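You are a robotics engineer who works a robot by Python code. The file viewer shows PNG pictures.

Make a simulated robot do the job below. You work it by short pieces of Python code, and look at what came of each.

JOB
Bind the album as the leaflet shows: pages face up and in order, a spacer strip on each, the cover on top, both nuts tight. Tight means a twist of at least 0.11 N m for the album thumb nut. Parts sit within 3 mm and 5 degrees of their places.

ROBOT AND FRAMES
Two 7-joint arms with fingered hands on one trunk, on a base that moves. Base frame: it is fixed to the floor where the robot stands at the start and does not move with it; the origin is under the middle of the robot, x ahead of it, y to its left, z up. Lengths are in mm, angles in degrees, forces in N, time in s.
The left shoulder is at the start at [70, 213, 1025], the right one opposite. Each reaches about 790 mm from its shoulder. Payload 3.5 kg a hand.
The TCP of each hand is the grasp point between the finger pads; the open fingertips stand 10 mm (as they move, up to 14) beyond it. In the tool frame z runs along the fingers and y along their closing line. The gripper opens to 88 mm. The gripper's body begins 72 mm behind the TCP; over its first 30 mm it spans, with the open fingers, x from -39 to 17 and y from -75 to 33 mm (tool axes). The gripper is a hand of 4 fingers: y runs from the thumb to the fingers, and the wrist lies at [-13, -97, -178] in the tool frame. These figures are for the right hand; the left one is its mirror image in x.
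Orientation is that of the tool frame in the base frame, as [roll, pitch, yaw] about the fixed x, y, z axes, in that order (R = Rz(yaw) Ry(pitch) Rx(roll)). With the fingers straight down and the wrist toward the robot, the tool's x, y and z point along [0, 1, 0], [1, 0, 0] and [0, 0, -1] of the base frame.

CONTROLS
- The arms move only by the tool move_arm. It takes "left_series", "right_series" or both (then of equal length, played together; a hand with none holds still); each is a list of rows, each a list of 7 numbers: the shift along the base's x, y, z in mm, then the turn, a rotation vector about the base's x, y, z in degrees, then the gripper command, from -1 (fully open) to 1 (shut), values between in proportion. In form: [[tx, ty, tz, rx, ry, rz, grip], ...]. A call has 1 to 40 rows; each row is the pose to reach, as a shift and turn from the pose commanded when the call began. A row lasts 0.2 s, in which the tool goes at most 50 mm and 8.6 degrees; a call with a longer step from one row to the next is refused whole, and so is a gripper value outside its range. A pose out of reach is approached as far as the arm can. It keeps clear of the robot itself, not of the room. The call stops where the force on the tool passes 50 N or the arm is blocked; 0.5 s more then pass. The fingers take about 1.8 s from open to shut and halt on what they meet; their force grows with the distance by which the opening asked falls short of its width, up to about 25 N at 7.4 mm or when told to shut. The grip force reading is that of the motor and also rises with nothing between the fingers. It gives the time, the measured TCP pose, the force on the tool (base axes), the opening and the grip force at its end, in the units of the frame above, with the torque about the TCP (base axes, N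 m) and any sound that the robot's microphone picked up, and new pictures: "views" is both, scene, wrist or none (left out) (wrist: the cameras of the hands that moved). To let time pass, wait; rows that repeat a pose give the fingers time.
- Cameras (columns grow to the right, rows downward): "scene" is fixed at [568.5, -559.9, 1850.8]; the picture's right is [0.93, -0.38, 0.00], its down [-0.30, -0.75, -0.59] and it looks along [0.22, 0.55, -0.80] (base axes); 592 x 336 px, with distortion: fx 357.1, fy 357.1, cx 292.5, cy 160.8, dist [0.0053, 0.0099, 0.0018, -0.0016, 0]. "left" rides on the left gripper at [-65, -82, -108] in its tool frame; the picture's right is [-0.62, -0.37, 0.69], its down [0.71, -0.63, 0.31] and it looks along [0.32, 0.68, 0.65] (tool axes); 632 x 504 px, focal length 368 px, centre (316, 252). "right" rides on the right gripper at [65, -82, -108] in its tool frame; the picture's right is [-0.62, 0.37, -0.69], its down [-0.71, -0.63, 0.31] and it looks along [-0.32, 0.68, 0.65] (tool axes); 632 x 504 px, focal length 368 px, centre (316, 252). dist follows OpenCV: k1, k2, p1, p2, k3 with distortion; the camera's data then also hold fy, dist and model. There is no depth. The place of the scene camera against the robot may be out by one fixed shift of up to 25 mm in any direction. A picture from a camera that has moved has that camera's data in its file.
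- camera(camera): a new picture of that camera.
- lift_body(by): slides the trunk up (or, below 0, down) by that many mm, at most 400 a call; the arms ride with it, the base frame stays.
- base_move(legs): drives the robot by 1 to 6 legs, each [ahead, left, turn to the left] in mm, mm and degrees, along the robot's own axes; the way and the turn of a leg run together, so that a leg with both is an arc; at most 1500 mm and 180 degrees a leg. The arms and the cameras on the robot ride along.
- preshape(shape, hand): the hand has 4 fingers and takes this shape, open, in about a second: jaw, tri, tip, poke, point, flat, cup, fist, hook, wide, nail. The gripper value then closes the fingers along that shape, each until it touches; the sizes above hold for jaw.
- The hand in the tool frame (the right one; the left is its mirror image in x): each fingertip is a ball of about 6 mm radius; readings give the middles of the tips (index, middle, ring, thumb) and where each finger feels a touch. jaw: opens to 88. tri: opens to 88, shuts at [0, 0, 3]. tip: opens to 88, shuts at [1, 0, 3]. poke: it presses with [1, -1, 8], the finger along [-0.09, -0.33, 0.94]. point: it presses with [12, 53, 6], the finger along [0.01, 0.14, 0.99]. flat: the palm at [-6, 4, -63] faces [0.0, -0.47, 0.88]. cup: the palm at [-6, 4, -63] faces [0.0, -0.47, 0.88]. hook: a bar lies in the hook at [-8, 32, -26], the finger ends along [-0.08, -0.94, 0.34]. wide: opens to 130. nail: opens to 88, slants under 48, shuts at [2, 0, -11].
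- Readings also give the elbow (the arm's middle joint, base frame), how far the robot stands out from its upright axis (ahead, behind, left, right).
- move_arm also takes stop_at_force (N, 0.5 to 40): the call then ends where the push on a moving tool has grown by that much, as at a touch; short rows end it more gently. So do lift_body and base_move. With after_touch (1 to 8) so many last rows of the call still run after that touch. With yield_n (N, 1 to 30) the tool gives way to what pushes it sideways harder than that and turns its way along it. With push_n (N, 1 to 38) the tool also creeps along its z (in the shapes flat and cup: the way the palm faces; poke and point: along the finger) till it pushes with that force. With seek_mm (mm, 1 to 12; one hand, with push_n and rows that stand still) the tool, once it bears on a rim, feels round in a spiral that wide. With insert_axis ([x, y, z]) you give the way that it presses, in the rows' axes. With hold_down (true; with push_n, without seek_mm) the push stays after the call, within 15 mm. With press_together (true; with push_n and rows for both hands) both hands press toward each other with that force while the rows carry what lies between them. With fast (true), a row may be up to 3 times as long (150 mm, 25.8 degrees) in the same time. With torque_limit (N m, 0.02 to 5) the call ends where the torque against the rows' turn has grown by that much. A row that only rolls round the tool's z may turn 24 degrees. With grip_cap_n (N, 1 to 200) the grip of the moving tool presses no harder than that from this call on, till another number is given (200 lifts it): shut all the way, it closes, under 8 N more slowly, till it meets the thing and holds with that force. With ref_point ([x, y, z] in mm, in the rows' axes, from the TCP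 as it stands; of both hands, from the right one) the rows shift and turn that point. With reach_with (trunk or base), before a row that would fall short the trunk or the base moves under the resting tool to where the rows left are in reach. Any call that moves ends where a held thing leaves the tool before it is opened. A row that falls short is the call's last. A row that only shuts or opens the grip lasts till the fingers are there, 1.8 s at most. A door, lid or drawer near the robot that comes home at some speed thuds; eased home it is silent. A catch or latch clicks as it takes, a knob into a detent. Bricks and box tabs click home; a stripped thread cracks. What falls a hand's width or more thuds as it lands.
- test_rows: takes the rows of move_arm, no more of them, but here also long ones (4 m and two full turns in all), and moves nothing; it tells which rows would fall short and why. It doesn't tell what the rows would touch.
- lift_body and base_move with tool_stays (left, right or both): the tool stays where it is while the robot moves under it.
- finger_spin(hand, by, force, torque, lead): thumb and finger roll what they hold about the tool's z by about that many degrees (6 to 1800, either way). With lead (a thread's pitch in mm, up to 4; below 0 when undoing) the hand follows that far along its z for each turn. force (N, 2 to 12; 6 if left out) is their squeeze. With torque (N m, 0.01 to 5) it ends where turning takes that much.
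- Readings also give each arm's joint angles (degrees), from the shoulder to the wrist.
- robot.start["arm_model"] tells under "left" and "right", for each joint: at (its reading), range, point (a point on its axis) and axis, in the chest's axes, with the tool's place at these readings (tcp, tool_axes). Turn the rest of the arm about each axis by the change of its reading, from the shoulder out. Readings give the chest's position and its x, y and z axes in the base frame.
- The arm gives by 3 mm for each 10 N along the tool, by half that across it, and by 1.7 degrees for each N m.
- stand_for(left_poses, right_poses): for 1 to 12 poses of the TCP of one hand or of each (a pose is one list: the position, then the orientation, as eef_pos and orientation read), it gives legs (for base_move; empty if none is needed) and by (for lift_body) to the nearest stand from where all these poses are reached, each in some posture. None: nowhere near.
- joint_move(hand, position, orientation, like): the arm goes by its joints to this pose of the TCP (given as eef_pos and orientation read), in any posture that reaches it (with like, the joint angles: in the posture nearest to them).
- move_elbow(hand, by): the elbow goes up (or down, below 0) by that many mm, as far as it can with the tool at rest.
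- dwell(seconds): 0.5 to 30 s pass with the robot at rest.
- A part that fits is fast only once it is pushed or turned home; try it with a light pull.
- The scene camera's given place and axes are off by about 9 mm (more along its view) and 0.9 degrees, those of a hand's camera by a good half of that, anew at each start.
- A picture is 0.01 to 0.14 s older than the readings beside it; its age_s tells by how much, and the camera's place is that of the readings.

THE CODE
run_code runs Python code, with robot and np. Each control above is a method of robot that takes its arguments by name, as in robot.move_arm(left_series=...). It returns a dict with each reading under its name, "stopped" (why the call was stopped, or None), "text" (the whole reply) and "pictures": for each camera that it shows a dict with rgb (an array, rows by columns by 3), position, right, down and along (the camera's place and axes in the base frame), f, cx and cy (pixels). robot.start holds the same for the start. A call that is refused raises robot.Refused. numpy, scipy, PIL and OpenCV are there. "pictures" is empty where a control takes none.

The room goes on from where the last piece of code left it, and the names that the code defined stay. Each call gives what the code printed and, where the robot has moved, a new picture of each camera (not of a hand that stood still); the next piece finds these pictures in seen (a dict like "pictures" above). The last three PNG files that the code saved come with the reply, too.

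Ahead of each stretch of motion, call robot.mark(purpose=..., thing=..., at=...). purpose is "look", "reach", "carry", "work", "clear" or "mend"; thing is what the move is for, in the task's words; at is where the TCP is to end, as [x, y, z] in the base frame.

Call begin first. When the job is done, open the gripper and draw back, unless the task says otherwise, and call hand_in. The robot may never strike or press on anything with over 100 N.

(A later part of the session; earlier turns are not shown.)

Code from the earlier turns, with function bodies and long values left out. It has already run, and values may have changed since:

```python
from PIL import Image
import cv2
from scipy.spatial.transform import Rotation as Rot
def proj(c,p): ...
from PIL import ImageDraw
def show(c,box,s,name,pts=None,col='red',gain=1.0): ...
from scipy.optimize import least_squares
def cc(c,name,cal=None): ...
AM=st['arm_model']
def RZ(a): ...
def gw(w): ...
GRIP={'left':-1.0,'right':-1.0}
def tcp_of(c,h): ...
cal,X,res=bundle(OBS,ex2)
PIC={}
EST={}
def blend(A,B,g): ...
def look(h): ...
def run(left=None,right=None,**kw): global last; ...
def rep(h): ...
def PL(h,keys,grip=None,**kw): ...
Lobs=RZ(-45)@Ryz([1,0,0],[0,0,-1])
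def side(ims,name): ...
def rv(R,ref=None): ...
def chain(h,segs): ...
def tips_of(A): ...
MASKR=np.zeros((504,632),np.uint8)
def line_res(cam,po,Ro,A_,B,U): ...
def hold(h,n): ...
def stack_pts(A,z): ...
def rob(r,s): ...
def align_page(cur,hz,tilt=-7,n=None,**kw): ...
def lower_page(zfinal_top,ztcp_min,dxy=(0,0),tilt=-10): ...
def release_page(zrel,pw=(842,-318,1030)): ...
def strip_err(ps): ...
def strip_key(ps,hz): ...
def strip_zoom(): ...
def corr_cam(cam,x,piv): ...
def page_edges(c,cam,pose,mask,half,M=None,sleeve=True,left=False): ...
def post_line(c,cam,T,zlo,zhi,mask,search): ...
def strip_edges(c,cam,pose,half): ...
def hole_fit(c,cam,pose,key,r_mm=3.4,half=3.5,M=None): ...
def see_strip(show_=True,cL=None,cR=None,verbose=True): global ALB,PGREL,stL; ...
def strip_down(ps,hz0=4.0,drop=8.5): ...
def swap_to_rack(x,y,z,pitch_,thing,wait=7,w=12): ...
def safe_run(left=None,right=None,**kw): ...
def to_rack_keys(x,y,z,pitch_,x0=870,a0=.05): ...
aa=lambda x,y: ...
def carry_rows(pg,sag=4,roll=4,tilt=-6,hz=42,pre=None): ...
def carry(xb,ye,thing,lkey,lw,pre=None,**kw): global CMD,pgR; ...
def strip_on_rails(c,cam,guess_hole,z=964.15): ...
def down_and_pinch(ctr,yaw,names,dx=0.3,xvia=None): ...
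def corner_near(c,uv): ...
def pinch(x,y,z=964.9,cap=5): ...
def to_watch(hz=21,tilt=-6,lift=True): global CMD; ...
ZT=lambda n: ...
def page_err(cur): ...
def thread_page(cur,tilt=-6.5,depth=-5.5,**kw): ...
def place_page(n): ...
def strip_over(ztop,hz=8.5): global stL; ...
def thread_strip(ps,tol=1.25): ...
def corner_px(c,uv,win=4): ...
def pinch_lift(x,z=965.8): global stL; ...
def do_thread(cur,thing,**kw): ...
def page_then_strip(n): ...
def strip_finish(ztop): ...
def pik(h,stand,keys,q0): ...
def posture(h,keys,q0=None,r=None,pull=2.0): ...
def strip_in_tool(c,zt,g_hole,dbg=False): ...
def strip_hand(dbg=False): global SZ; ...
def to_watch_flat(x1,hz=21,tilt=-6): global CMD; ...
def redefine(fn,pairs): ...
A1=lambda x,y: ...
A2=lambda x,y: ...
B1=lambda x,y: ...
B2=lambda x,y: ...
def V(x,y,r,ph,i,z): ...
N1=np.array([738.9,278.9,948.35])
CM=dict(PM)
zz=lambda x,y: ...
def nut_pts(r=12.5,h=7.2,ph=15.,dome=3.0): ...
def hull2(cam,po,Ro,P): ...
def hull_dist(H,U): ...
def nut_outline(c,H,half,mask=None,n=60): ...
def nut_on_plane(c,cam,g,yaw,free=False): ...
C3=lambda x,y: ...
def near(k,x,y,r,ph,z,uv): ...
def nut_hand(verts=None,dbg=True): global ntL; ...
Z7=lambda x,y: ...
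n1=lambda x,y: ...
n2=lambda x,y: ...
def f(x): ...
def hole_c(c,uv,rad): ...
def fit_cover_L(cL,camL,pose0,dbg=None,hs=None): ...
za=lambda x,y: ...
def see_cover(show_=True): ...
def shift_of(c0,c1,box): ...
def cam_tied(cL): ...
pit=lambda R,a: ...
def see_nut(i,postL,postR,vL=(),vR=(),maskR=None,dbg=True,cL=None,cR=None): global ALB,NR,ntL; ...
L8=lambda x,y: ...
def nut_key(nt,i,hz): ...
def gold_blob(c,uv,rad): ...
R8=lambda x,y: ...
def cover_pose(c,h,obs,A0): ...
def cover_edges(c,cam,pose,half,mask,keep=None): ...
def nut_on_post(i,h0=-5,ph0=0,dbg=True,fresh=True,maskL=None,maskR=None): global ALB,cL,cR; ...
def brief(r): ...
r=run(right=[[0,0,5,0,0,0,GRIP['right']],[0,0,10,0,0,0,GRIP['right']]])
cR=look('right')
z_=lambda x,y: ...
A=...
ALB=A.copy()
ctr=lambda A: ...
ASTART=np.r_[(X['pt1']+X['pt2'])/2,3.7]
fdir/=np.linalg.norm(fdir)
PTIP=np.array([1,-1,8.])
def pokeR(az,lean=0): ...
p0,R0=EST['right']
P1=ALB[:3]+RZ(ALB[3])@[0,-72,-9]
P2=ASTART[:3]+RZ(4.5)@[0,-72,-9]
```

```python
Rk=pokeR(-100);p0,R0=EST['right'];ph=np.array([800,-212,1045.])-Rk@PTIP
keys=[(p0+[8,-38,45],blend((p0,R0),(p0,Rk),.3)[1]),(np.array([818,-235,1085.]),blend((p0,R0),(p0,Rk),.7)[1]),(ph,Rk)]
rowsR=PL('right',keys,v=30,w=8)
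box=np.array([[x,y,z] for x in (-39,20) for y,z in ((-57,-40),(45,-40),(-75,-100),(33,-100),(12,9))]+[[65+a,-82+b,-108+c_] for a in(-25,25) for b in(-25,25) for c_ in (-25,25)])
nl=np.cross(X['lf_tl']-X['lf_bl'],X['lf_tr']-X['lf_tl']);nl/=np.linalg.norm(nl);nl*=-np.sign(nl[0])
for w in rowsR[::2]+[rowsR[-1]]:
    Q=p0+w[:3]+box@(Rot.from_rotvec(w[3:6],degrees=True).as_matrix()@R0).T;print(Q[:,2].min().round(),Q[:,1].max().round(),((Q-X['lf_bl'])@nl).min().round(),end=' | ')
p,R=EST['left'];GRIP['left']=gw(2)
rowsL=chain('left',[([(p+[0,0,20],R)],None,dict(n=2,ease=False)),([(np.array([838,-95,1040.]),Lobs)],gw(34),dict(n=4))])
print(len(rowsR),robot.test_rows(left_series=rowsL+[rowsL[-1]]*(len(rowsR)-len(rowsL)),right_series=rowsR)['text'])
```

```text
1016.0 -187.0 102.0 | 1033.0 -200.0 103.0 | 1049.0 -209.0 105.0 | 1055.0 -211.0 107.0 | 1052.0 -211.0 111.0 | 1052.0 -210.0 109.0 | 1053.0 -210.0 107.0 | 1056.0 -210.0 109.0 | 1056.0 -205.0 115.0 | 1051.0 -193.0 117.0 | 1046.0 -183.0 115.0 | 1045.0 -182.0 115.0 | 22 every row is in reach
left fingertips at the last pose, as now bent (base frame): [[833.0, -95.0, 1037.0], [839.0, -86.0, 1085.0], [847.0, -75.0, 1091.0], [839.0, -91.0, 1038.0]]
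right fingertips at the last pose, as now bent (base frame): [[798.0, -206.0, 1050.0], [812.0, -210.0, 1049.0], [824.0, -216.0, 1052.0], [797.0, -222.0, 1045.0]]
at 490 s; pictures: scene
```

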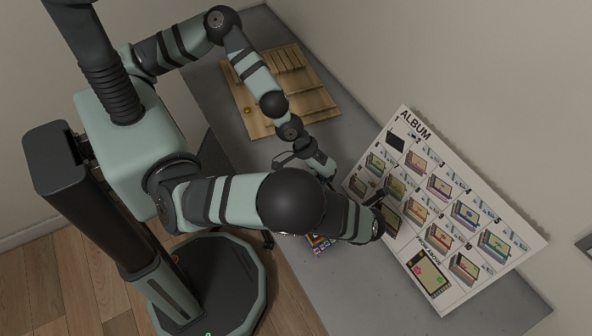

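```python
robot.mark(purpose='mend',thing='album',at=[float(a) for a in ph])
r=safe_run(left=rowsL,right=rowsR)
r=robot.preshape(shape='poke',hand='right');last=r;GRIP['right']=-1;print(r['right_fingertips'],r['right_gripper_width'],r['right_wrist_force'])
cL=look('left');cR=look('right');Image.fromarray(cL['rgb']).save('a.png')
```

```text
left t=494.6 est [ 837.86  -94.96 1039.49] innov [-0.54  0.18 -2.04] stopped=None F[-0.1, -1.3, -0.2] T[-0.02, -0.03, 0.0] w=32.8 f=0.2
   q [118.6, -9.4, 67.6, 93.6, 37.4, 3.1, -36.6]
right t=494.6 est [ 800.54 -214.46 1052.7 ] innov [-1.9  -1.08 -0.23] stopped=None F[-0.2, 0.1, 0.5] T[0.03, -0.03, 0.02] w=2.0 f=0.1
   q [150.5, 33.0, -47.7, 121.0, -62.6, -31.2, -84.7]
[[1.8, 3.6, 4.0], [-8.4, -2.8, -37.6], [-22.0, -6.6, -42.6], [8.8, -0.1, -31.8]] 0.2 [0.4, 0.0, 0.4]
at 496 s; pictures: scene, right, left, a.png
```

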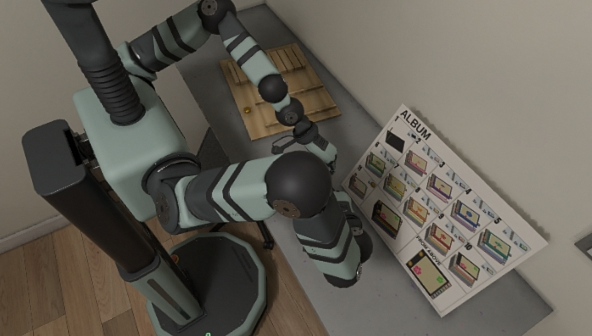

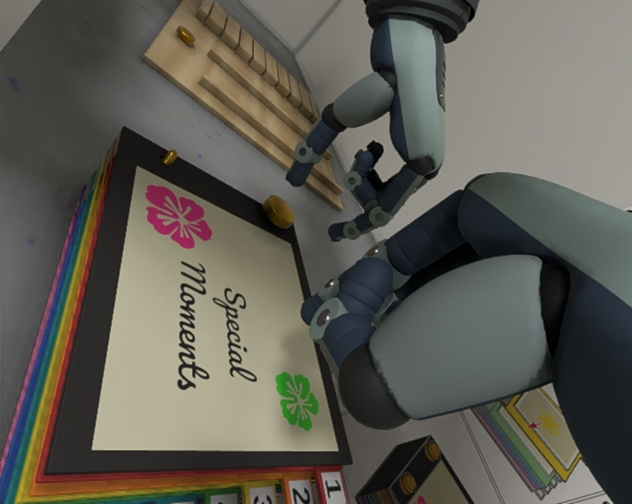

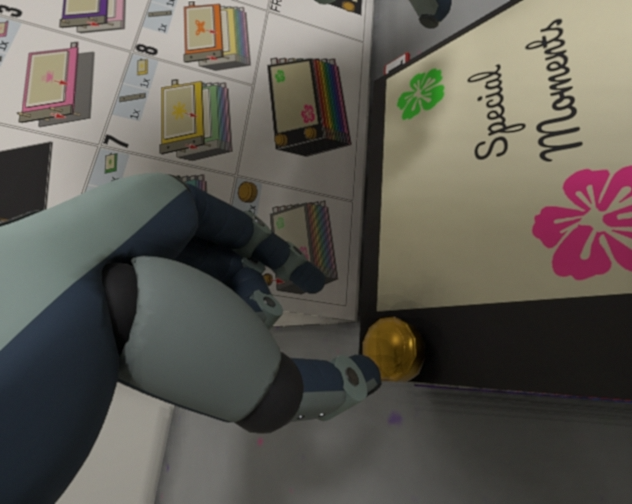

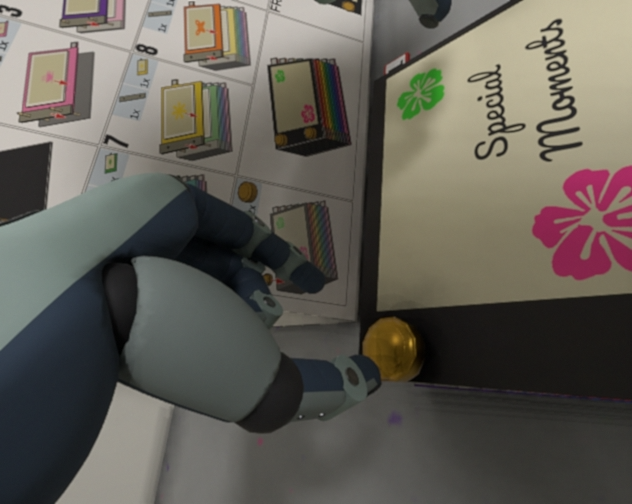

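```python
PTIP=np.array([1.3,1.6,9.6])
A=cover_pose(cR,'right',[(CM['sBL'],np.array([135.5,166])),(CM['sBR'],np.array([92.5,449.5])),(CM['sTR'],np.array([339.5,450.5])),(CM['BL'],np.array([124,126.5])),(CM['BR'],np.array([47,474]))],ALB)
EST['right']=tcp_of(cR,'right');P1=A[:3]+RZ(A[3])@[0,-72,-8.3];k=(P1+[0,0,3.5]-Rk@PTIP,Rk)
robot.mark(purpose='mend',thing='album',at=[float(a) for a in k[0]+[24,-37,-4]])
r=safe_run(right=PL('right',[(k[0]+[0,-6,18],Rk),k],v=16))
d=np.array([24,-37,0.]);s=[0,0,0,0,0,.06,.18,.34,.5,.66,.82,.94,1,1]
r=run(right=[list(d*a)+[0,0,0,-1] for a in s],push_n=10);rep('right');print(r['right_fingertips'])
cL=look('left');cR=look('right');Image.fromarray(cL['rgb']).save('a.png')
```

```text
right cover [ 783.66  -90.6  1011.8     7.23] 2.5
right t=497.8 est [ 792.87 -167.39 1015.12] innov [-0.75 -0.99 -1.02] stopped=None F[-0.1, 0.6, 0.3] T[0.0, 0.0, 0.01] w=0.2 f=0.1
   q [142.2, 32.8, -39.3, 126.6, -59.6, -20.7, -91.8]
right t=501.0 est [ 815.61 -202.47 1008.59] innov [-1.25  1.92 -6.53] stopped=None F[-2.7, 3.0, 11.4] T[0.12, 0.0, 0.03] w=0.2 f=0.1
   touch [[0.4, 6.1, 9.3], None, None, None]
[[1.1, 3.5, 3.7], [-8.0, -3.5, -40.1], [-21.6, -6.6, -46.7], [5.8, -2.4, -33.9]]
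at 501 s; pictures: scene, right, a.png
```

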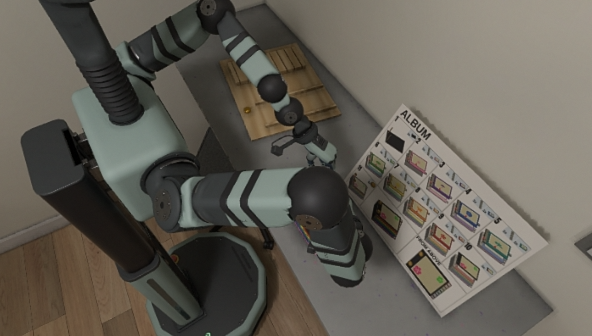

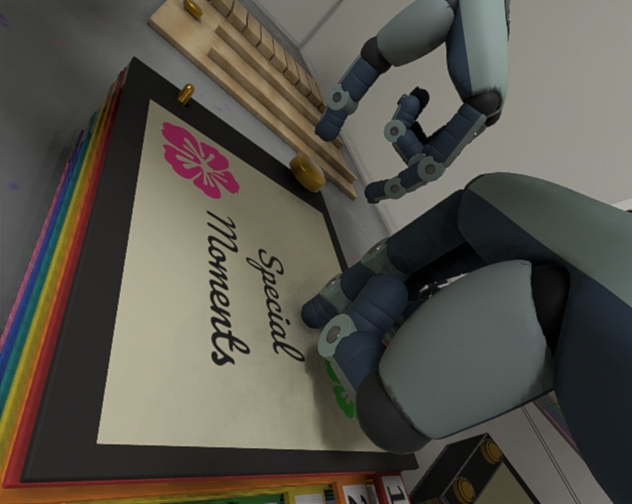

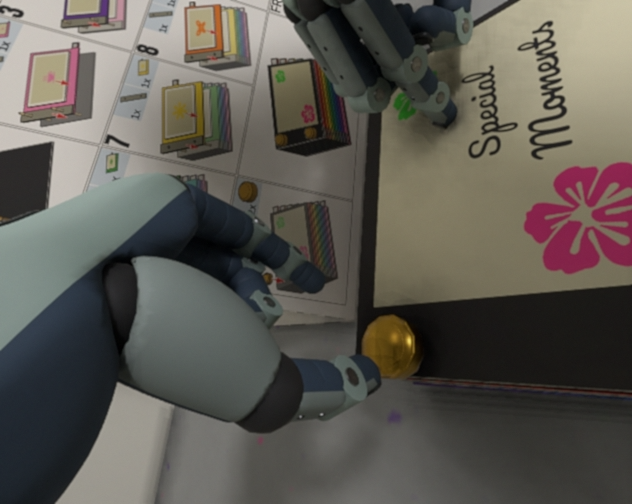

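```python
A=cover_pose(cR,'right',[(CM['sBL'],np.array([151,99])),(CM['sBR'],np.array([97,443])),(CM['BL'],np.array([135,56])),(CM['BR'],np.array([24,476]))],ALB)
m=MASKR.copy();cv2.fillPoly(m,[np.array([(295,300),(340,265),(420,215),(632,170),(632,504),(420,460),(355,450),(315,350)],np.int32)],1);MASKR_jaw=MASKR;MASKR=m
ALB=A.copy();nt=nut_on_post(1,-3,7)
print(ctr(ALB)-ctr(ASTART))
```

```text
right cover [ 787.16  -93.98 1011.18    7.11] 1.9
album [ 785.35  -94.05 1012.38    7.3 ] camR [-1.33 -0.14  1.64] {'eL': (30, 0.13), 'eR': (74, 0.09), 'nL': (51, 0.43), 'nR': (58, 0.4)}
nut: off axis [0.24 0.34] rim over cover 4.9 phase 11 | in left tool [ -4.27 -12.12  30.29] cover at tool z 35.2
[-25.51  38.62   2.32]
at 501 s; pictures: a.png
```

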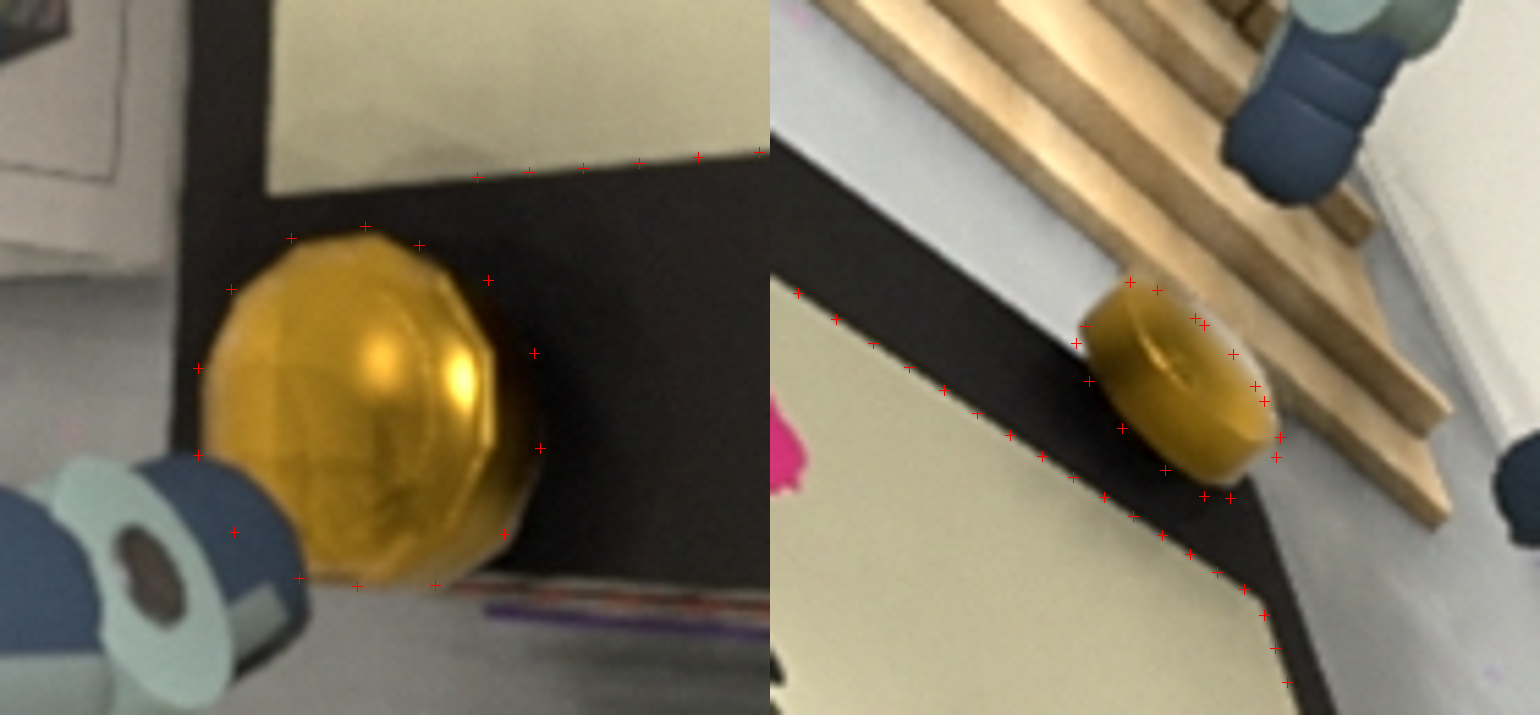

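```python
redefine(nut_outline,[("(P[:,0]+12)","(P[:,0]+60)"),("g[i]>.1","g[i]>.07")])
nt=nut_on_post(1,-3,11,dbg=False,fresh=False)
p,R=EST['left'];tgt=nt[0]-R@[.2,0,0];zt=ALB[2]-9.2+11.3
robot.mark(purpose='mend',thing='thumb nut',at=[float(tgt[0]),float(tgt[1]),float(zt)])
r=safe_run(left=chain('left',[([(np.r_[tgt[:2],p[2]-6],Lobs)],None,dict(n=2,ease=False)),([(np.r_[tgt[:2],zt],Lobs)],None,dict(n=4))]))
nt=nut_on_post(1,-3,11)
```

```text
album [ 785.89  -94.21 1011.49    7.3 ] camR [-0.79 -0.28  0.72] {'eL': (30, 0.04), 'eR': (74, 0.08), 'nL': (45, 0.39), 'nR': (58, 0.62)}
nut: off axis [-0.06  0.66] rim over cover 5.2 phase 11 | in left tool [ -3.99 -12.06  30.79] cover at tool z 36.1
left t=502.5 est [ 825.38  -88.34 1013.84] innov [0.08 1.07 0.98] stopped=None F[0.2, -0.1, 0.7] T[0.01, 0.0, 0.01] w=32.9 f=0.0
   q [116.3, -8.7, 65.6, 96.8, 35.4, 7.0, -36.7]
album [ 786.07  -93.94 1010.89    7.36] camR [ 0.35 -1.53  0.58] {'eL': (42, 0.2), 'eR': (73, 0.1), 'nL': (57, 0.54), 'nR': (59, 0.65)}
nut: off axis [0.01 0.91] rim over cover 5.3 phase 3 | in left tool [0.06 0.18 7.91] cover at tool z 13.2
at 503 s; pictures: scene, left, a.png
```

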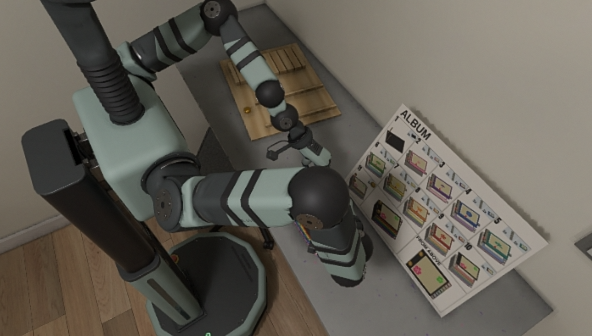

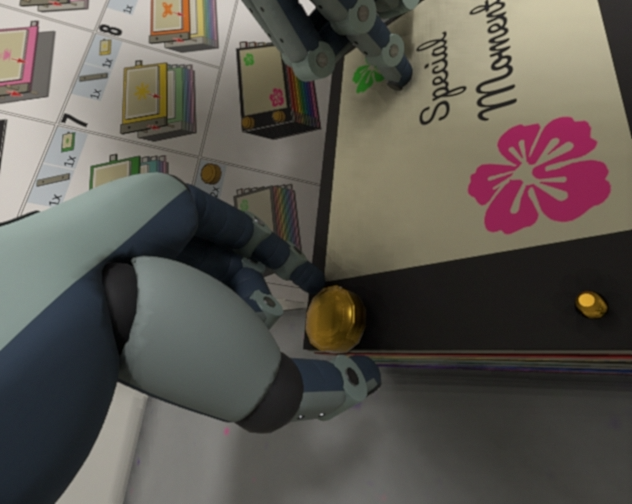

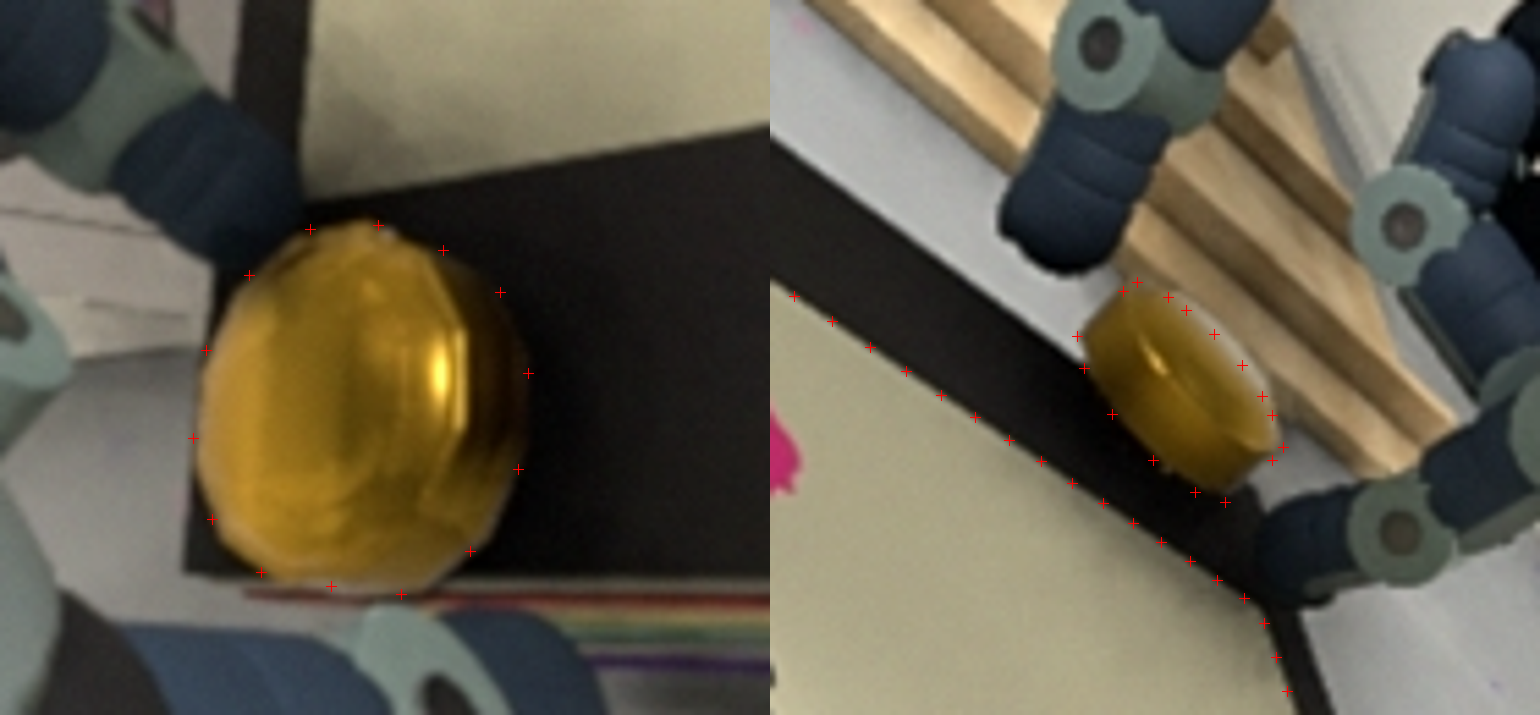

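```python
r=run(left=[[0,0,-1.5,0,0,0,1]]*4,grip_cap_n=10);rep('left')
d=np.array([24,-36,0.]);s=[.05,.16,.32,.5,.68,.84,.95,1]
robot.mark(purpose='mend',thing='album',at=[float(a) for a in EST['left'][0]+d])
r=safe_run(left=[list(d*a)+[0,0,0,1] for a in s],right=[list(d*a)+[0,0,0,-1] for a in s])
cR=look('right');cL=look('left')
show(cR,(0,0,460,504),2,'b.png',gain=1.5)
```

```text
left t=504.0 est [ 825.54  -87.75 1013.4 ] innov [-0.48  0.08 -0.05] stopped=None F[-0.2, 0.5, 0.2] T[0.01, -0.02, 0.04] w=20.0 f=10.0
   touch [[0.3, 12.3, 2.8], None, None, [-0.5, -11.0, 2.3]]
left t=506.1 est [ 849.46 -123.98 1013.47] innov [-0.31 -0.92  0.29] stopped=None F[-0.5, 2.9, 0.5] T[0.02, -0.02, -0.01] w=16.6 f=10.1
   touch [[0.0, 11.6, 3.8], None, None, [1.7, -12.5, 2.0]]
   q [114.5, -16.1, 64.9, 84.1, 34.9, 2.0, -38.4]
right t=506.1 est [ 839.59 -238.6  1008.64] innov [-0.11 -0.5   0.17] stopped=None F[-2.1, 0.6, 6.9] T[0.08, 0.0, 0.02] w=0.2 f=0.1
   touch [[1.5, 2.4, 8.2], None, None, None]
   q [139.6, 42.5, -37.9, 105.1, -61.9, -32.7, -81.5]
at 506 s; pictures: scene, right, left, b.png
```

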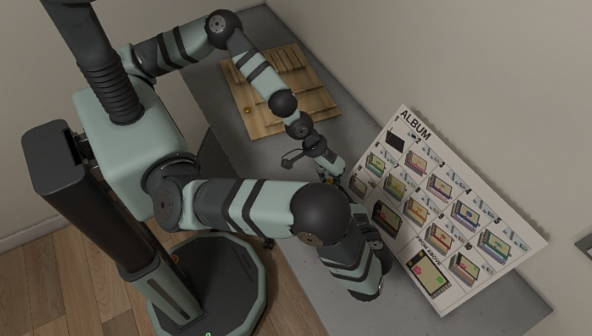

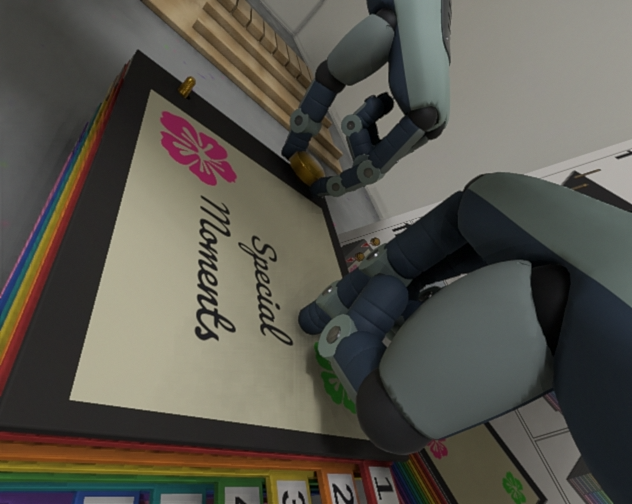

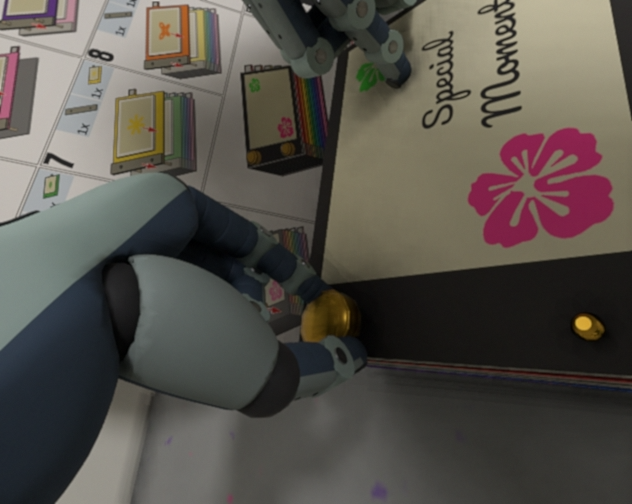

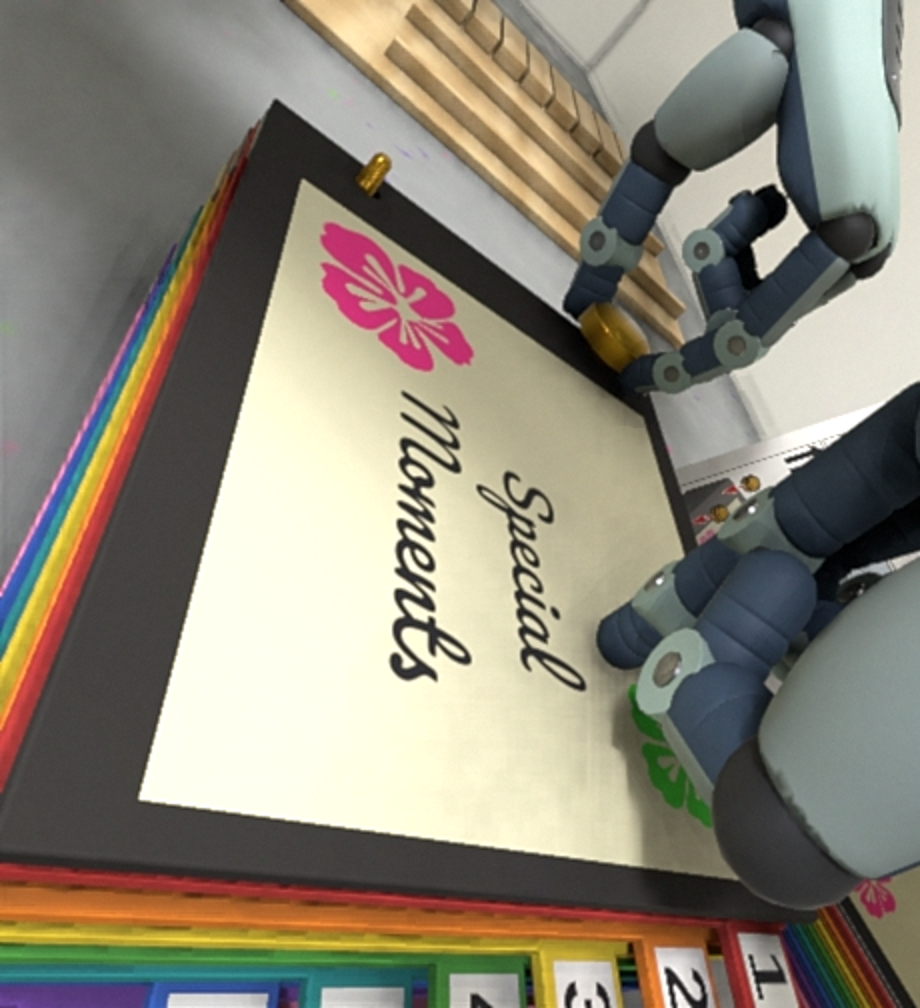

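```python
robot.mark(purpose='work',thing='album',at=[839.6,-238.6,1006])
r=run(right=hold('right',5),push_n=16,hold_down=True);rep('right')
ALB=ALB+[22,-33,0,-2.5]
cR=look('right');A=cover_pose(cR,'right',[(CM['sBL'],np.array([151,89.5])),(CM['sBR'],np.array([69.5,400])),(CM['BL'],np.array([138,49.5])),(CM['sTL'],np.array([321,208]))],ALB);ALB=A
nt=nut_on_post(1,-3.5,3);print(ctr(ALB)-ctr(ASTART))
```

```text
right t=507.6 est [ 840.79 -240.54 1008.04] innov [ 1.21 -1.94 -0.6 ] stopped=stopped in row 5 (left hand): the held thing left the tool; the commanded pose is now the measured one F[-1.4, -0.7, 5.0] T[0.02, 0.01, 0.02] w=0.2 f=0.1
   touch [[0.8, 4.7, 7.4], None, None, None]
right cover [ 811.14 -127.28 1010.96    4.99] 3.1
album [ 811.85 -126.4  1011.12    5.14] camR [ 1.   -1.1   0.37] {'eL': (44, 0.22), 'eR': (75, 0.07), 'nL': (27, 0.47), 'nR': (43, 0.7)}
nut: off axis [ 0.29 -0.26] rim over cover 5.0 phase 19 | in left tool [4.32 0.44 7.92] cover at tool z 12.9
[-1.78  5.96  1.07]
at 508 s; pictures: scene, left, a.png
```

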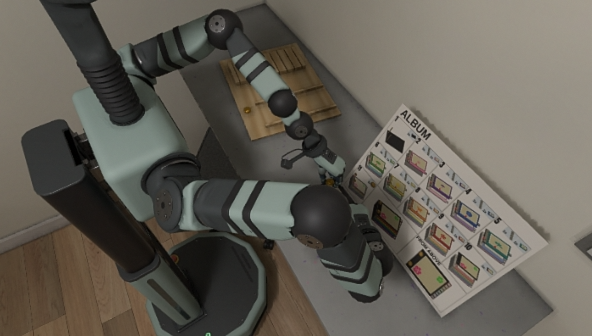

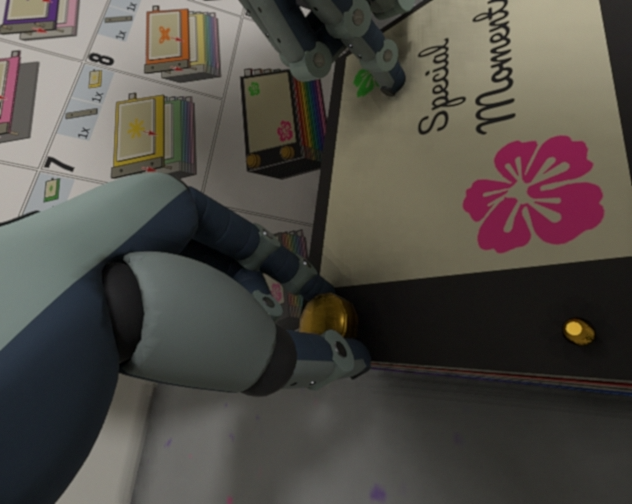

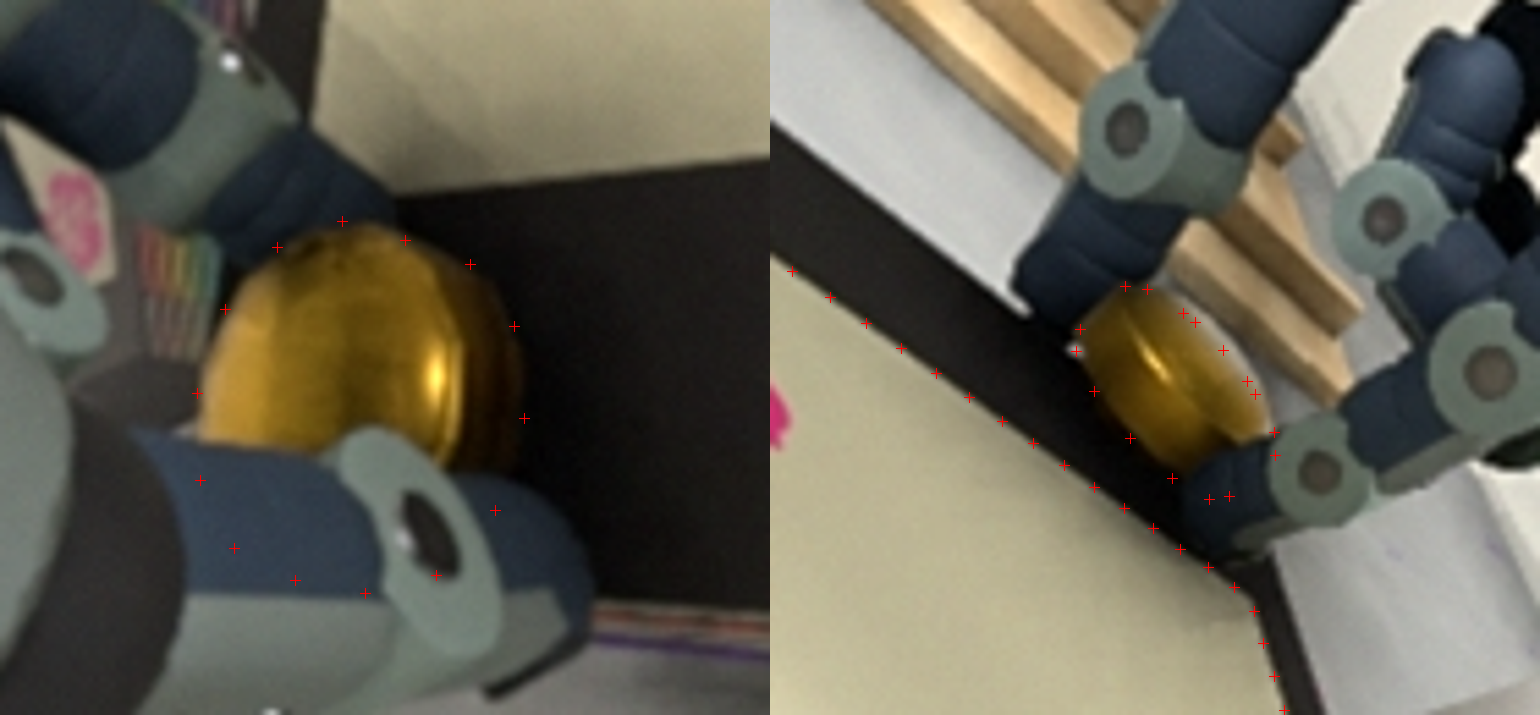

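```python
r=run(left=[[0,0,0,0,0,0,gw(32)]]*2);rep('left')
robot.mark(purpose='work',thing='album',at=[840.8,-240.5,1005])
r=run(right=hold('right',8),push_n=16,hold_down=True);rep('right');print(r['right_mean force'])
nt=nut_on_post(1,-3.8,19);print(ctr(ALB)-ctr(ASTART),r['left_fingertips'])
```

```text
left t=509.6 est [ 848.61 -125.69 1014.66] innov [-0.11  0.52 -2.08] stopped=None F[0.3, 0.9, -0.4] T[-0.01, 0.01, 0.02] w=33.7 f=0.1
right t=511.8 est [ 841.45 -240.13 1008.06] innov [0.66 0.41 0.02] stopped=None F[-2.7, -3.5, 16.9] T[0.19, -0.02, -0.02] w=0.2 f=0.2
   touch [[0.3, 1.9, 7.3], None, None, None]
[-2.07, -3.08, 14.12]
album [ 810.72 -126.8  1010.62    5.18] camR [-0.81 -2.   -0.59] {'eL': (43, 0.18), 'eR': (75, 0.07), 'nL': (52, 0.65), 'nR': (60, 0.55)}
nut: off axis [-0.07 -0.5 ] rim over cover 5.2 phase 9 | in left tool [4.06 0.66 7.05] cover at tool z 12.3
[-2.85  5.57  0.56] [[0.1, 21.6, 2.9], [7.3, -2.9, -40.4], [20.6, -6.3, -45.5], [-0.2, -24.2, 2.6]]
at 512 s; pictures: scene, left, a.png
```

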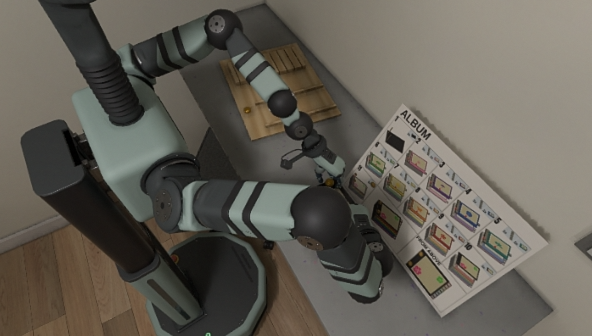

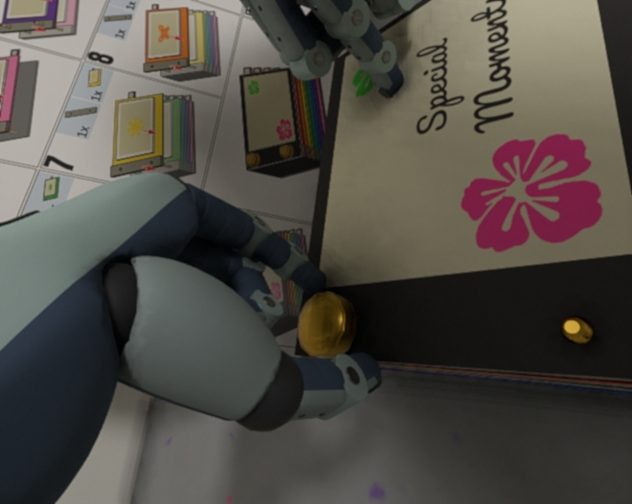

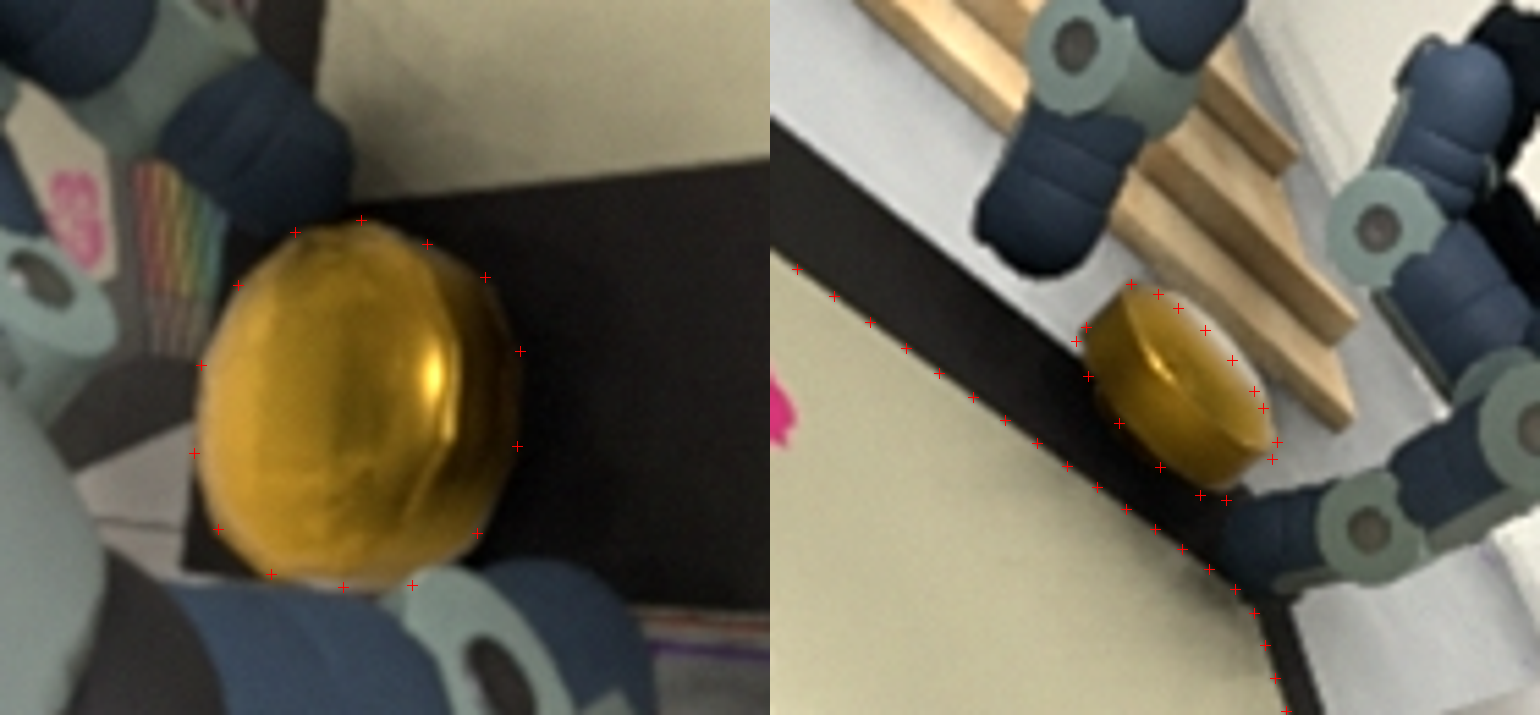

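```python
def centre_on(nt,cov=11.5,n=2):
    p,R=EST['left'];tgt=np.r_[(nt[0]-R@[0,-.2,0])[:2],ALB[2]-9.2+cov]
    return safe_run(left=PL('left',[(tgt,R)],n=n,ease=False))
robot.mark(purpose='work',thing='thumb nut',at=[851,-123,1013])
r=centre_on(nt);nt=nut_on_post(1,-3.8,9,dbg=False)
o=EST['left'][1].T@(nt[0]-EST['left'][0])
if abs(o[0])<1.3:
    r=robot.finger_spin(hand='left',by=200,force=5,torque=0.14,lead=0.1);last=r;brief(r)
    nt=nut_on_post(1,-4.3,9)
```

```text
left t=512.8 est [ 850.71 -123.73 1012.89] innov [ 0.84  0.9  -0.23] stopped=None F[-0.8, -0.5, 1.7] T[-0.02, 0.0, -0.01] w=33.7 f=0.0
   touch [[-2.9, 24.3, 10.2], None, None, None]
   q [114.3, -15.8, 64.5, 84.0, 34.4, 1.9, -38.9]
album [ 811.83 -126.08 1010.69    5.44] camR [ 0.46 -2.35 -0.66] {'eL': (34, 0.12), 'eR': (75, 0.06), 'nL': (53, 0.91), 'nR': (60, 0.58)}
nut: off axis [ 0.1  -0.44] rim over cover 5.3 phase 3 | in left tool [ 0.2  -0.33  6.1 ] cover at tool z 11.4
['time: 552.2', 'left_eef_pos: [853.0, -121.5, 1013.8]', 'left_wrist_force: [-0.4, 0.7, 0.8]', 'left_ft_torque: [-0.03, 0.02, -0.01]', 'left_gripper_width: 41.0', 'left_finger_force: 0.1', 'left_fingertips: [[-0.5, 25.5, 2.4], [7.3, -2.9, -40.4], [20.5, -6.0, -46.9], [1.0, -28.2, 2.3]]', 'left_touch: [-, -, -, [-1.2, -23.5, 1.6]]', 'right_wrist_force: [-2.4, -2.6, 14.8]', 'right_still pressing with: 16', 'fingers rolled: 177.0', 'strokes: 6', 'stopped: the twist at the wrist rose to the torque asked for'] the twist at the wrist rose to the torque asked for
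album [ 800.64 -128.36 1009.61    9.72] camR [ 1.99  0.8  -1.75] {'eL': (13, 0.16), 'eR': (77, 0.05), 'nL': (8, 0.28), 'nR': (54, 0.58)}
nut: off axis [-0.21 -0.49] rim over cover 5.0 phase 9 | in left tool [ -6.44 -11.46   8.61] cover at tool z 13.6
at 552 s; pictures: scene, left, a.png
```

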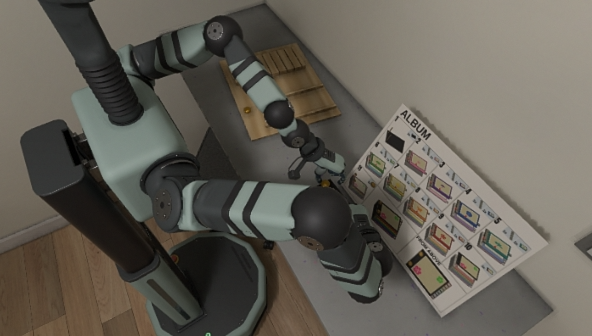

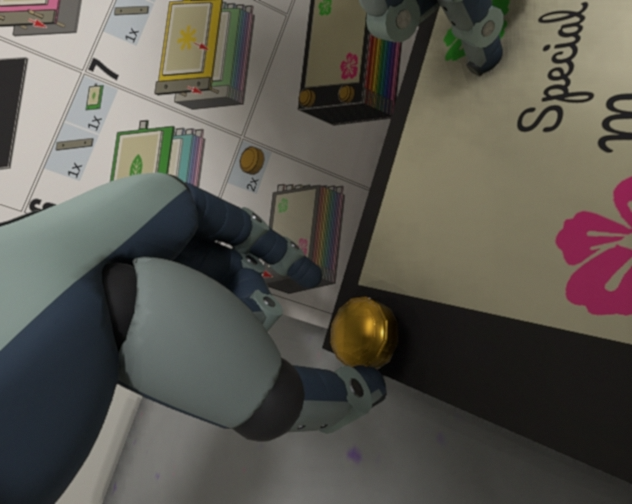

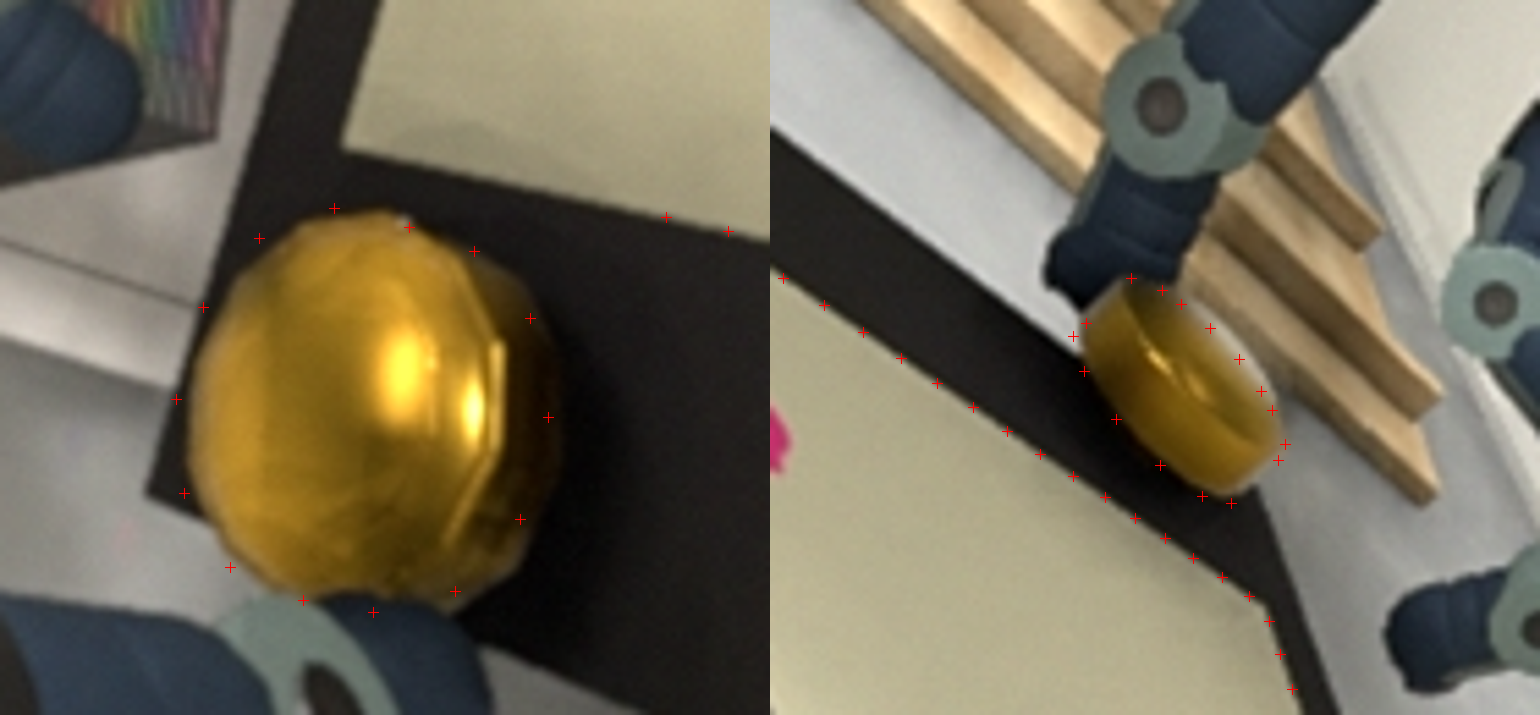

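```python
print(last['left_orientation'],last['left_joint angles'],last['right_eef_pos'],last['right_touch'])
acc=np.mean([look('right')['rgb'].astype(float) for _ in range(6)],0);c=dict(PIC['right']);c['rgb']=255*(acc/255)**.5
camR=cc(PIC['right'],'right');u=proj(camR,tips_of(ALB)[1]-[0,0,4]).astype(int);print(u,camR['position'],tips_of(ALB))
u1=proj(camR,tips_of(ALB)[0]-[0,0,4]).astype(int)
side([show(c,(u[0]-32,u[1]-35,u[0]+32,u[1]+35),13,None),show(c,(u1[0]-25,u1[1]-35,u1[0]+25,u1[1]+35),13,None)],'a.png')
u=proj(camR,N1+[0,0,4]).astype(int);print(u)
```

```text
[179.9, 0.3, 63.8] [115.7, -21.5, 67.0, 82.1, 47.6, 7.1, -18.4] [840.8, -239.3, 1005.9] [[0.1, 5.9, 7.9], None, None, None]
[289 163] [ 750.43 -322.16 1075.66] [array([ 761.21, -135.11, 1009.61]), array([ 840.06, -121.6 , 1009.61])]
[180 -11]
at 552 s; pictures: a.png
```

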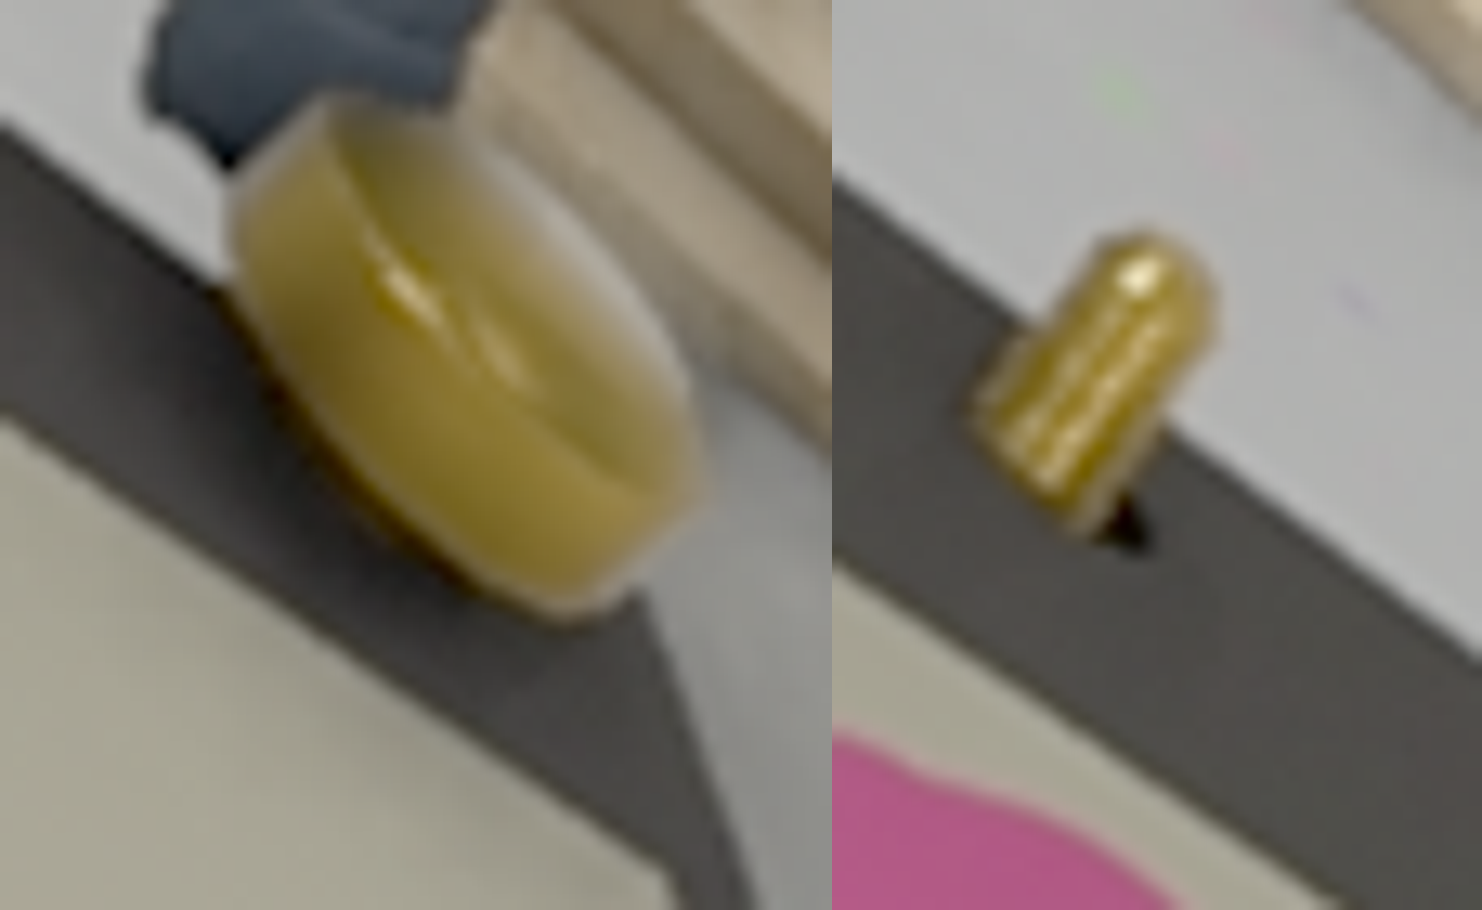

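```python
def right_cover(c=None):
    c=c or look('right');cam=cc(c,'right');A=ALB.copy()
    for half in (8,4,2):
        e=cover_edges(c,cam,(A[:3]-[0,0,9.2],RZ(A[3])),half,MASKR)
        A=least_squares(lambda x:np.r_[rob(line_res(cam,x[:3]-[0,0,9.2],RZ(x[3]),*e),1)/.5,(x[2]-1010.3)/2],A).x
    return A,cam
def gap_view(i,name='a.png',rings=((9.5,0,'red'),(12.3,5,'cyan'),(12.3,12.2,'cyan'))):
    acc=np.mean([look('right')['rgb'].astype(float) for _ in range(5)],0);c=dict(PIC['right']);A,cam=right_cover(c);c['rgb']=255*(acc/255)**.5
    T=tips_of(A)[i]-[0,0,9.2];u=proj(cam,T+[0,0,6]).astype(int);w=int(19*cam['f']/((T-cam['position'])@cam['along']));box=(u[0]-w,u[1]-w,u[0]+w,u[1]+w);s=900/(2*w)
    im=show(c,box,s,None);d=ImageDraw.Draw(im);az=np.arctan2(*(cam['position']-T)[[1,0]])
    for rr,z,col in rings:
        for a in az+np.radians(np.arange(-90,91,15)):
            x,y=(proj(cam,T+[rr*np.cos(a),rr*np.sin(a),z])-box[:2])*s;d.ellipse([x-2,y-2,x+2,y+2],fill=col)
    im.save(name);return A
A=gap_view(1);print(A)
c=PIC['right'];cam=cc(c,'right');T=tips_of(A)[0];u=proj(cam,T).astype(int)
show(c,(u[0]-25,u[1]-15,u[0]+25,u[1]+35),14,'b.png',proj(cam,np.array([T,T-[0,0,9.2]])),gain=1.8)
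```

```text
[ 798.63 -129.2  1011.38    9.66]
at 552 s; pictures: a.png, b.png
```

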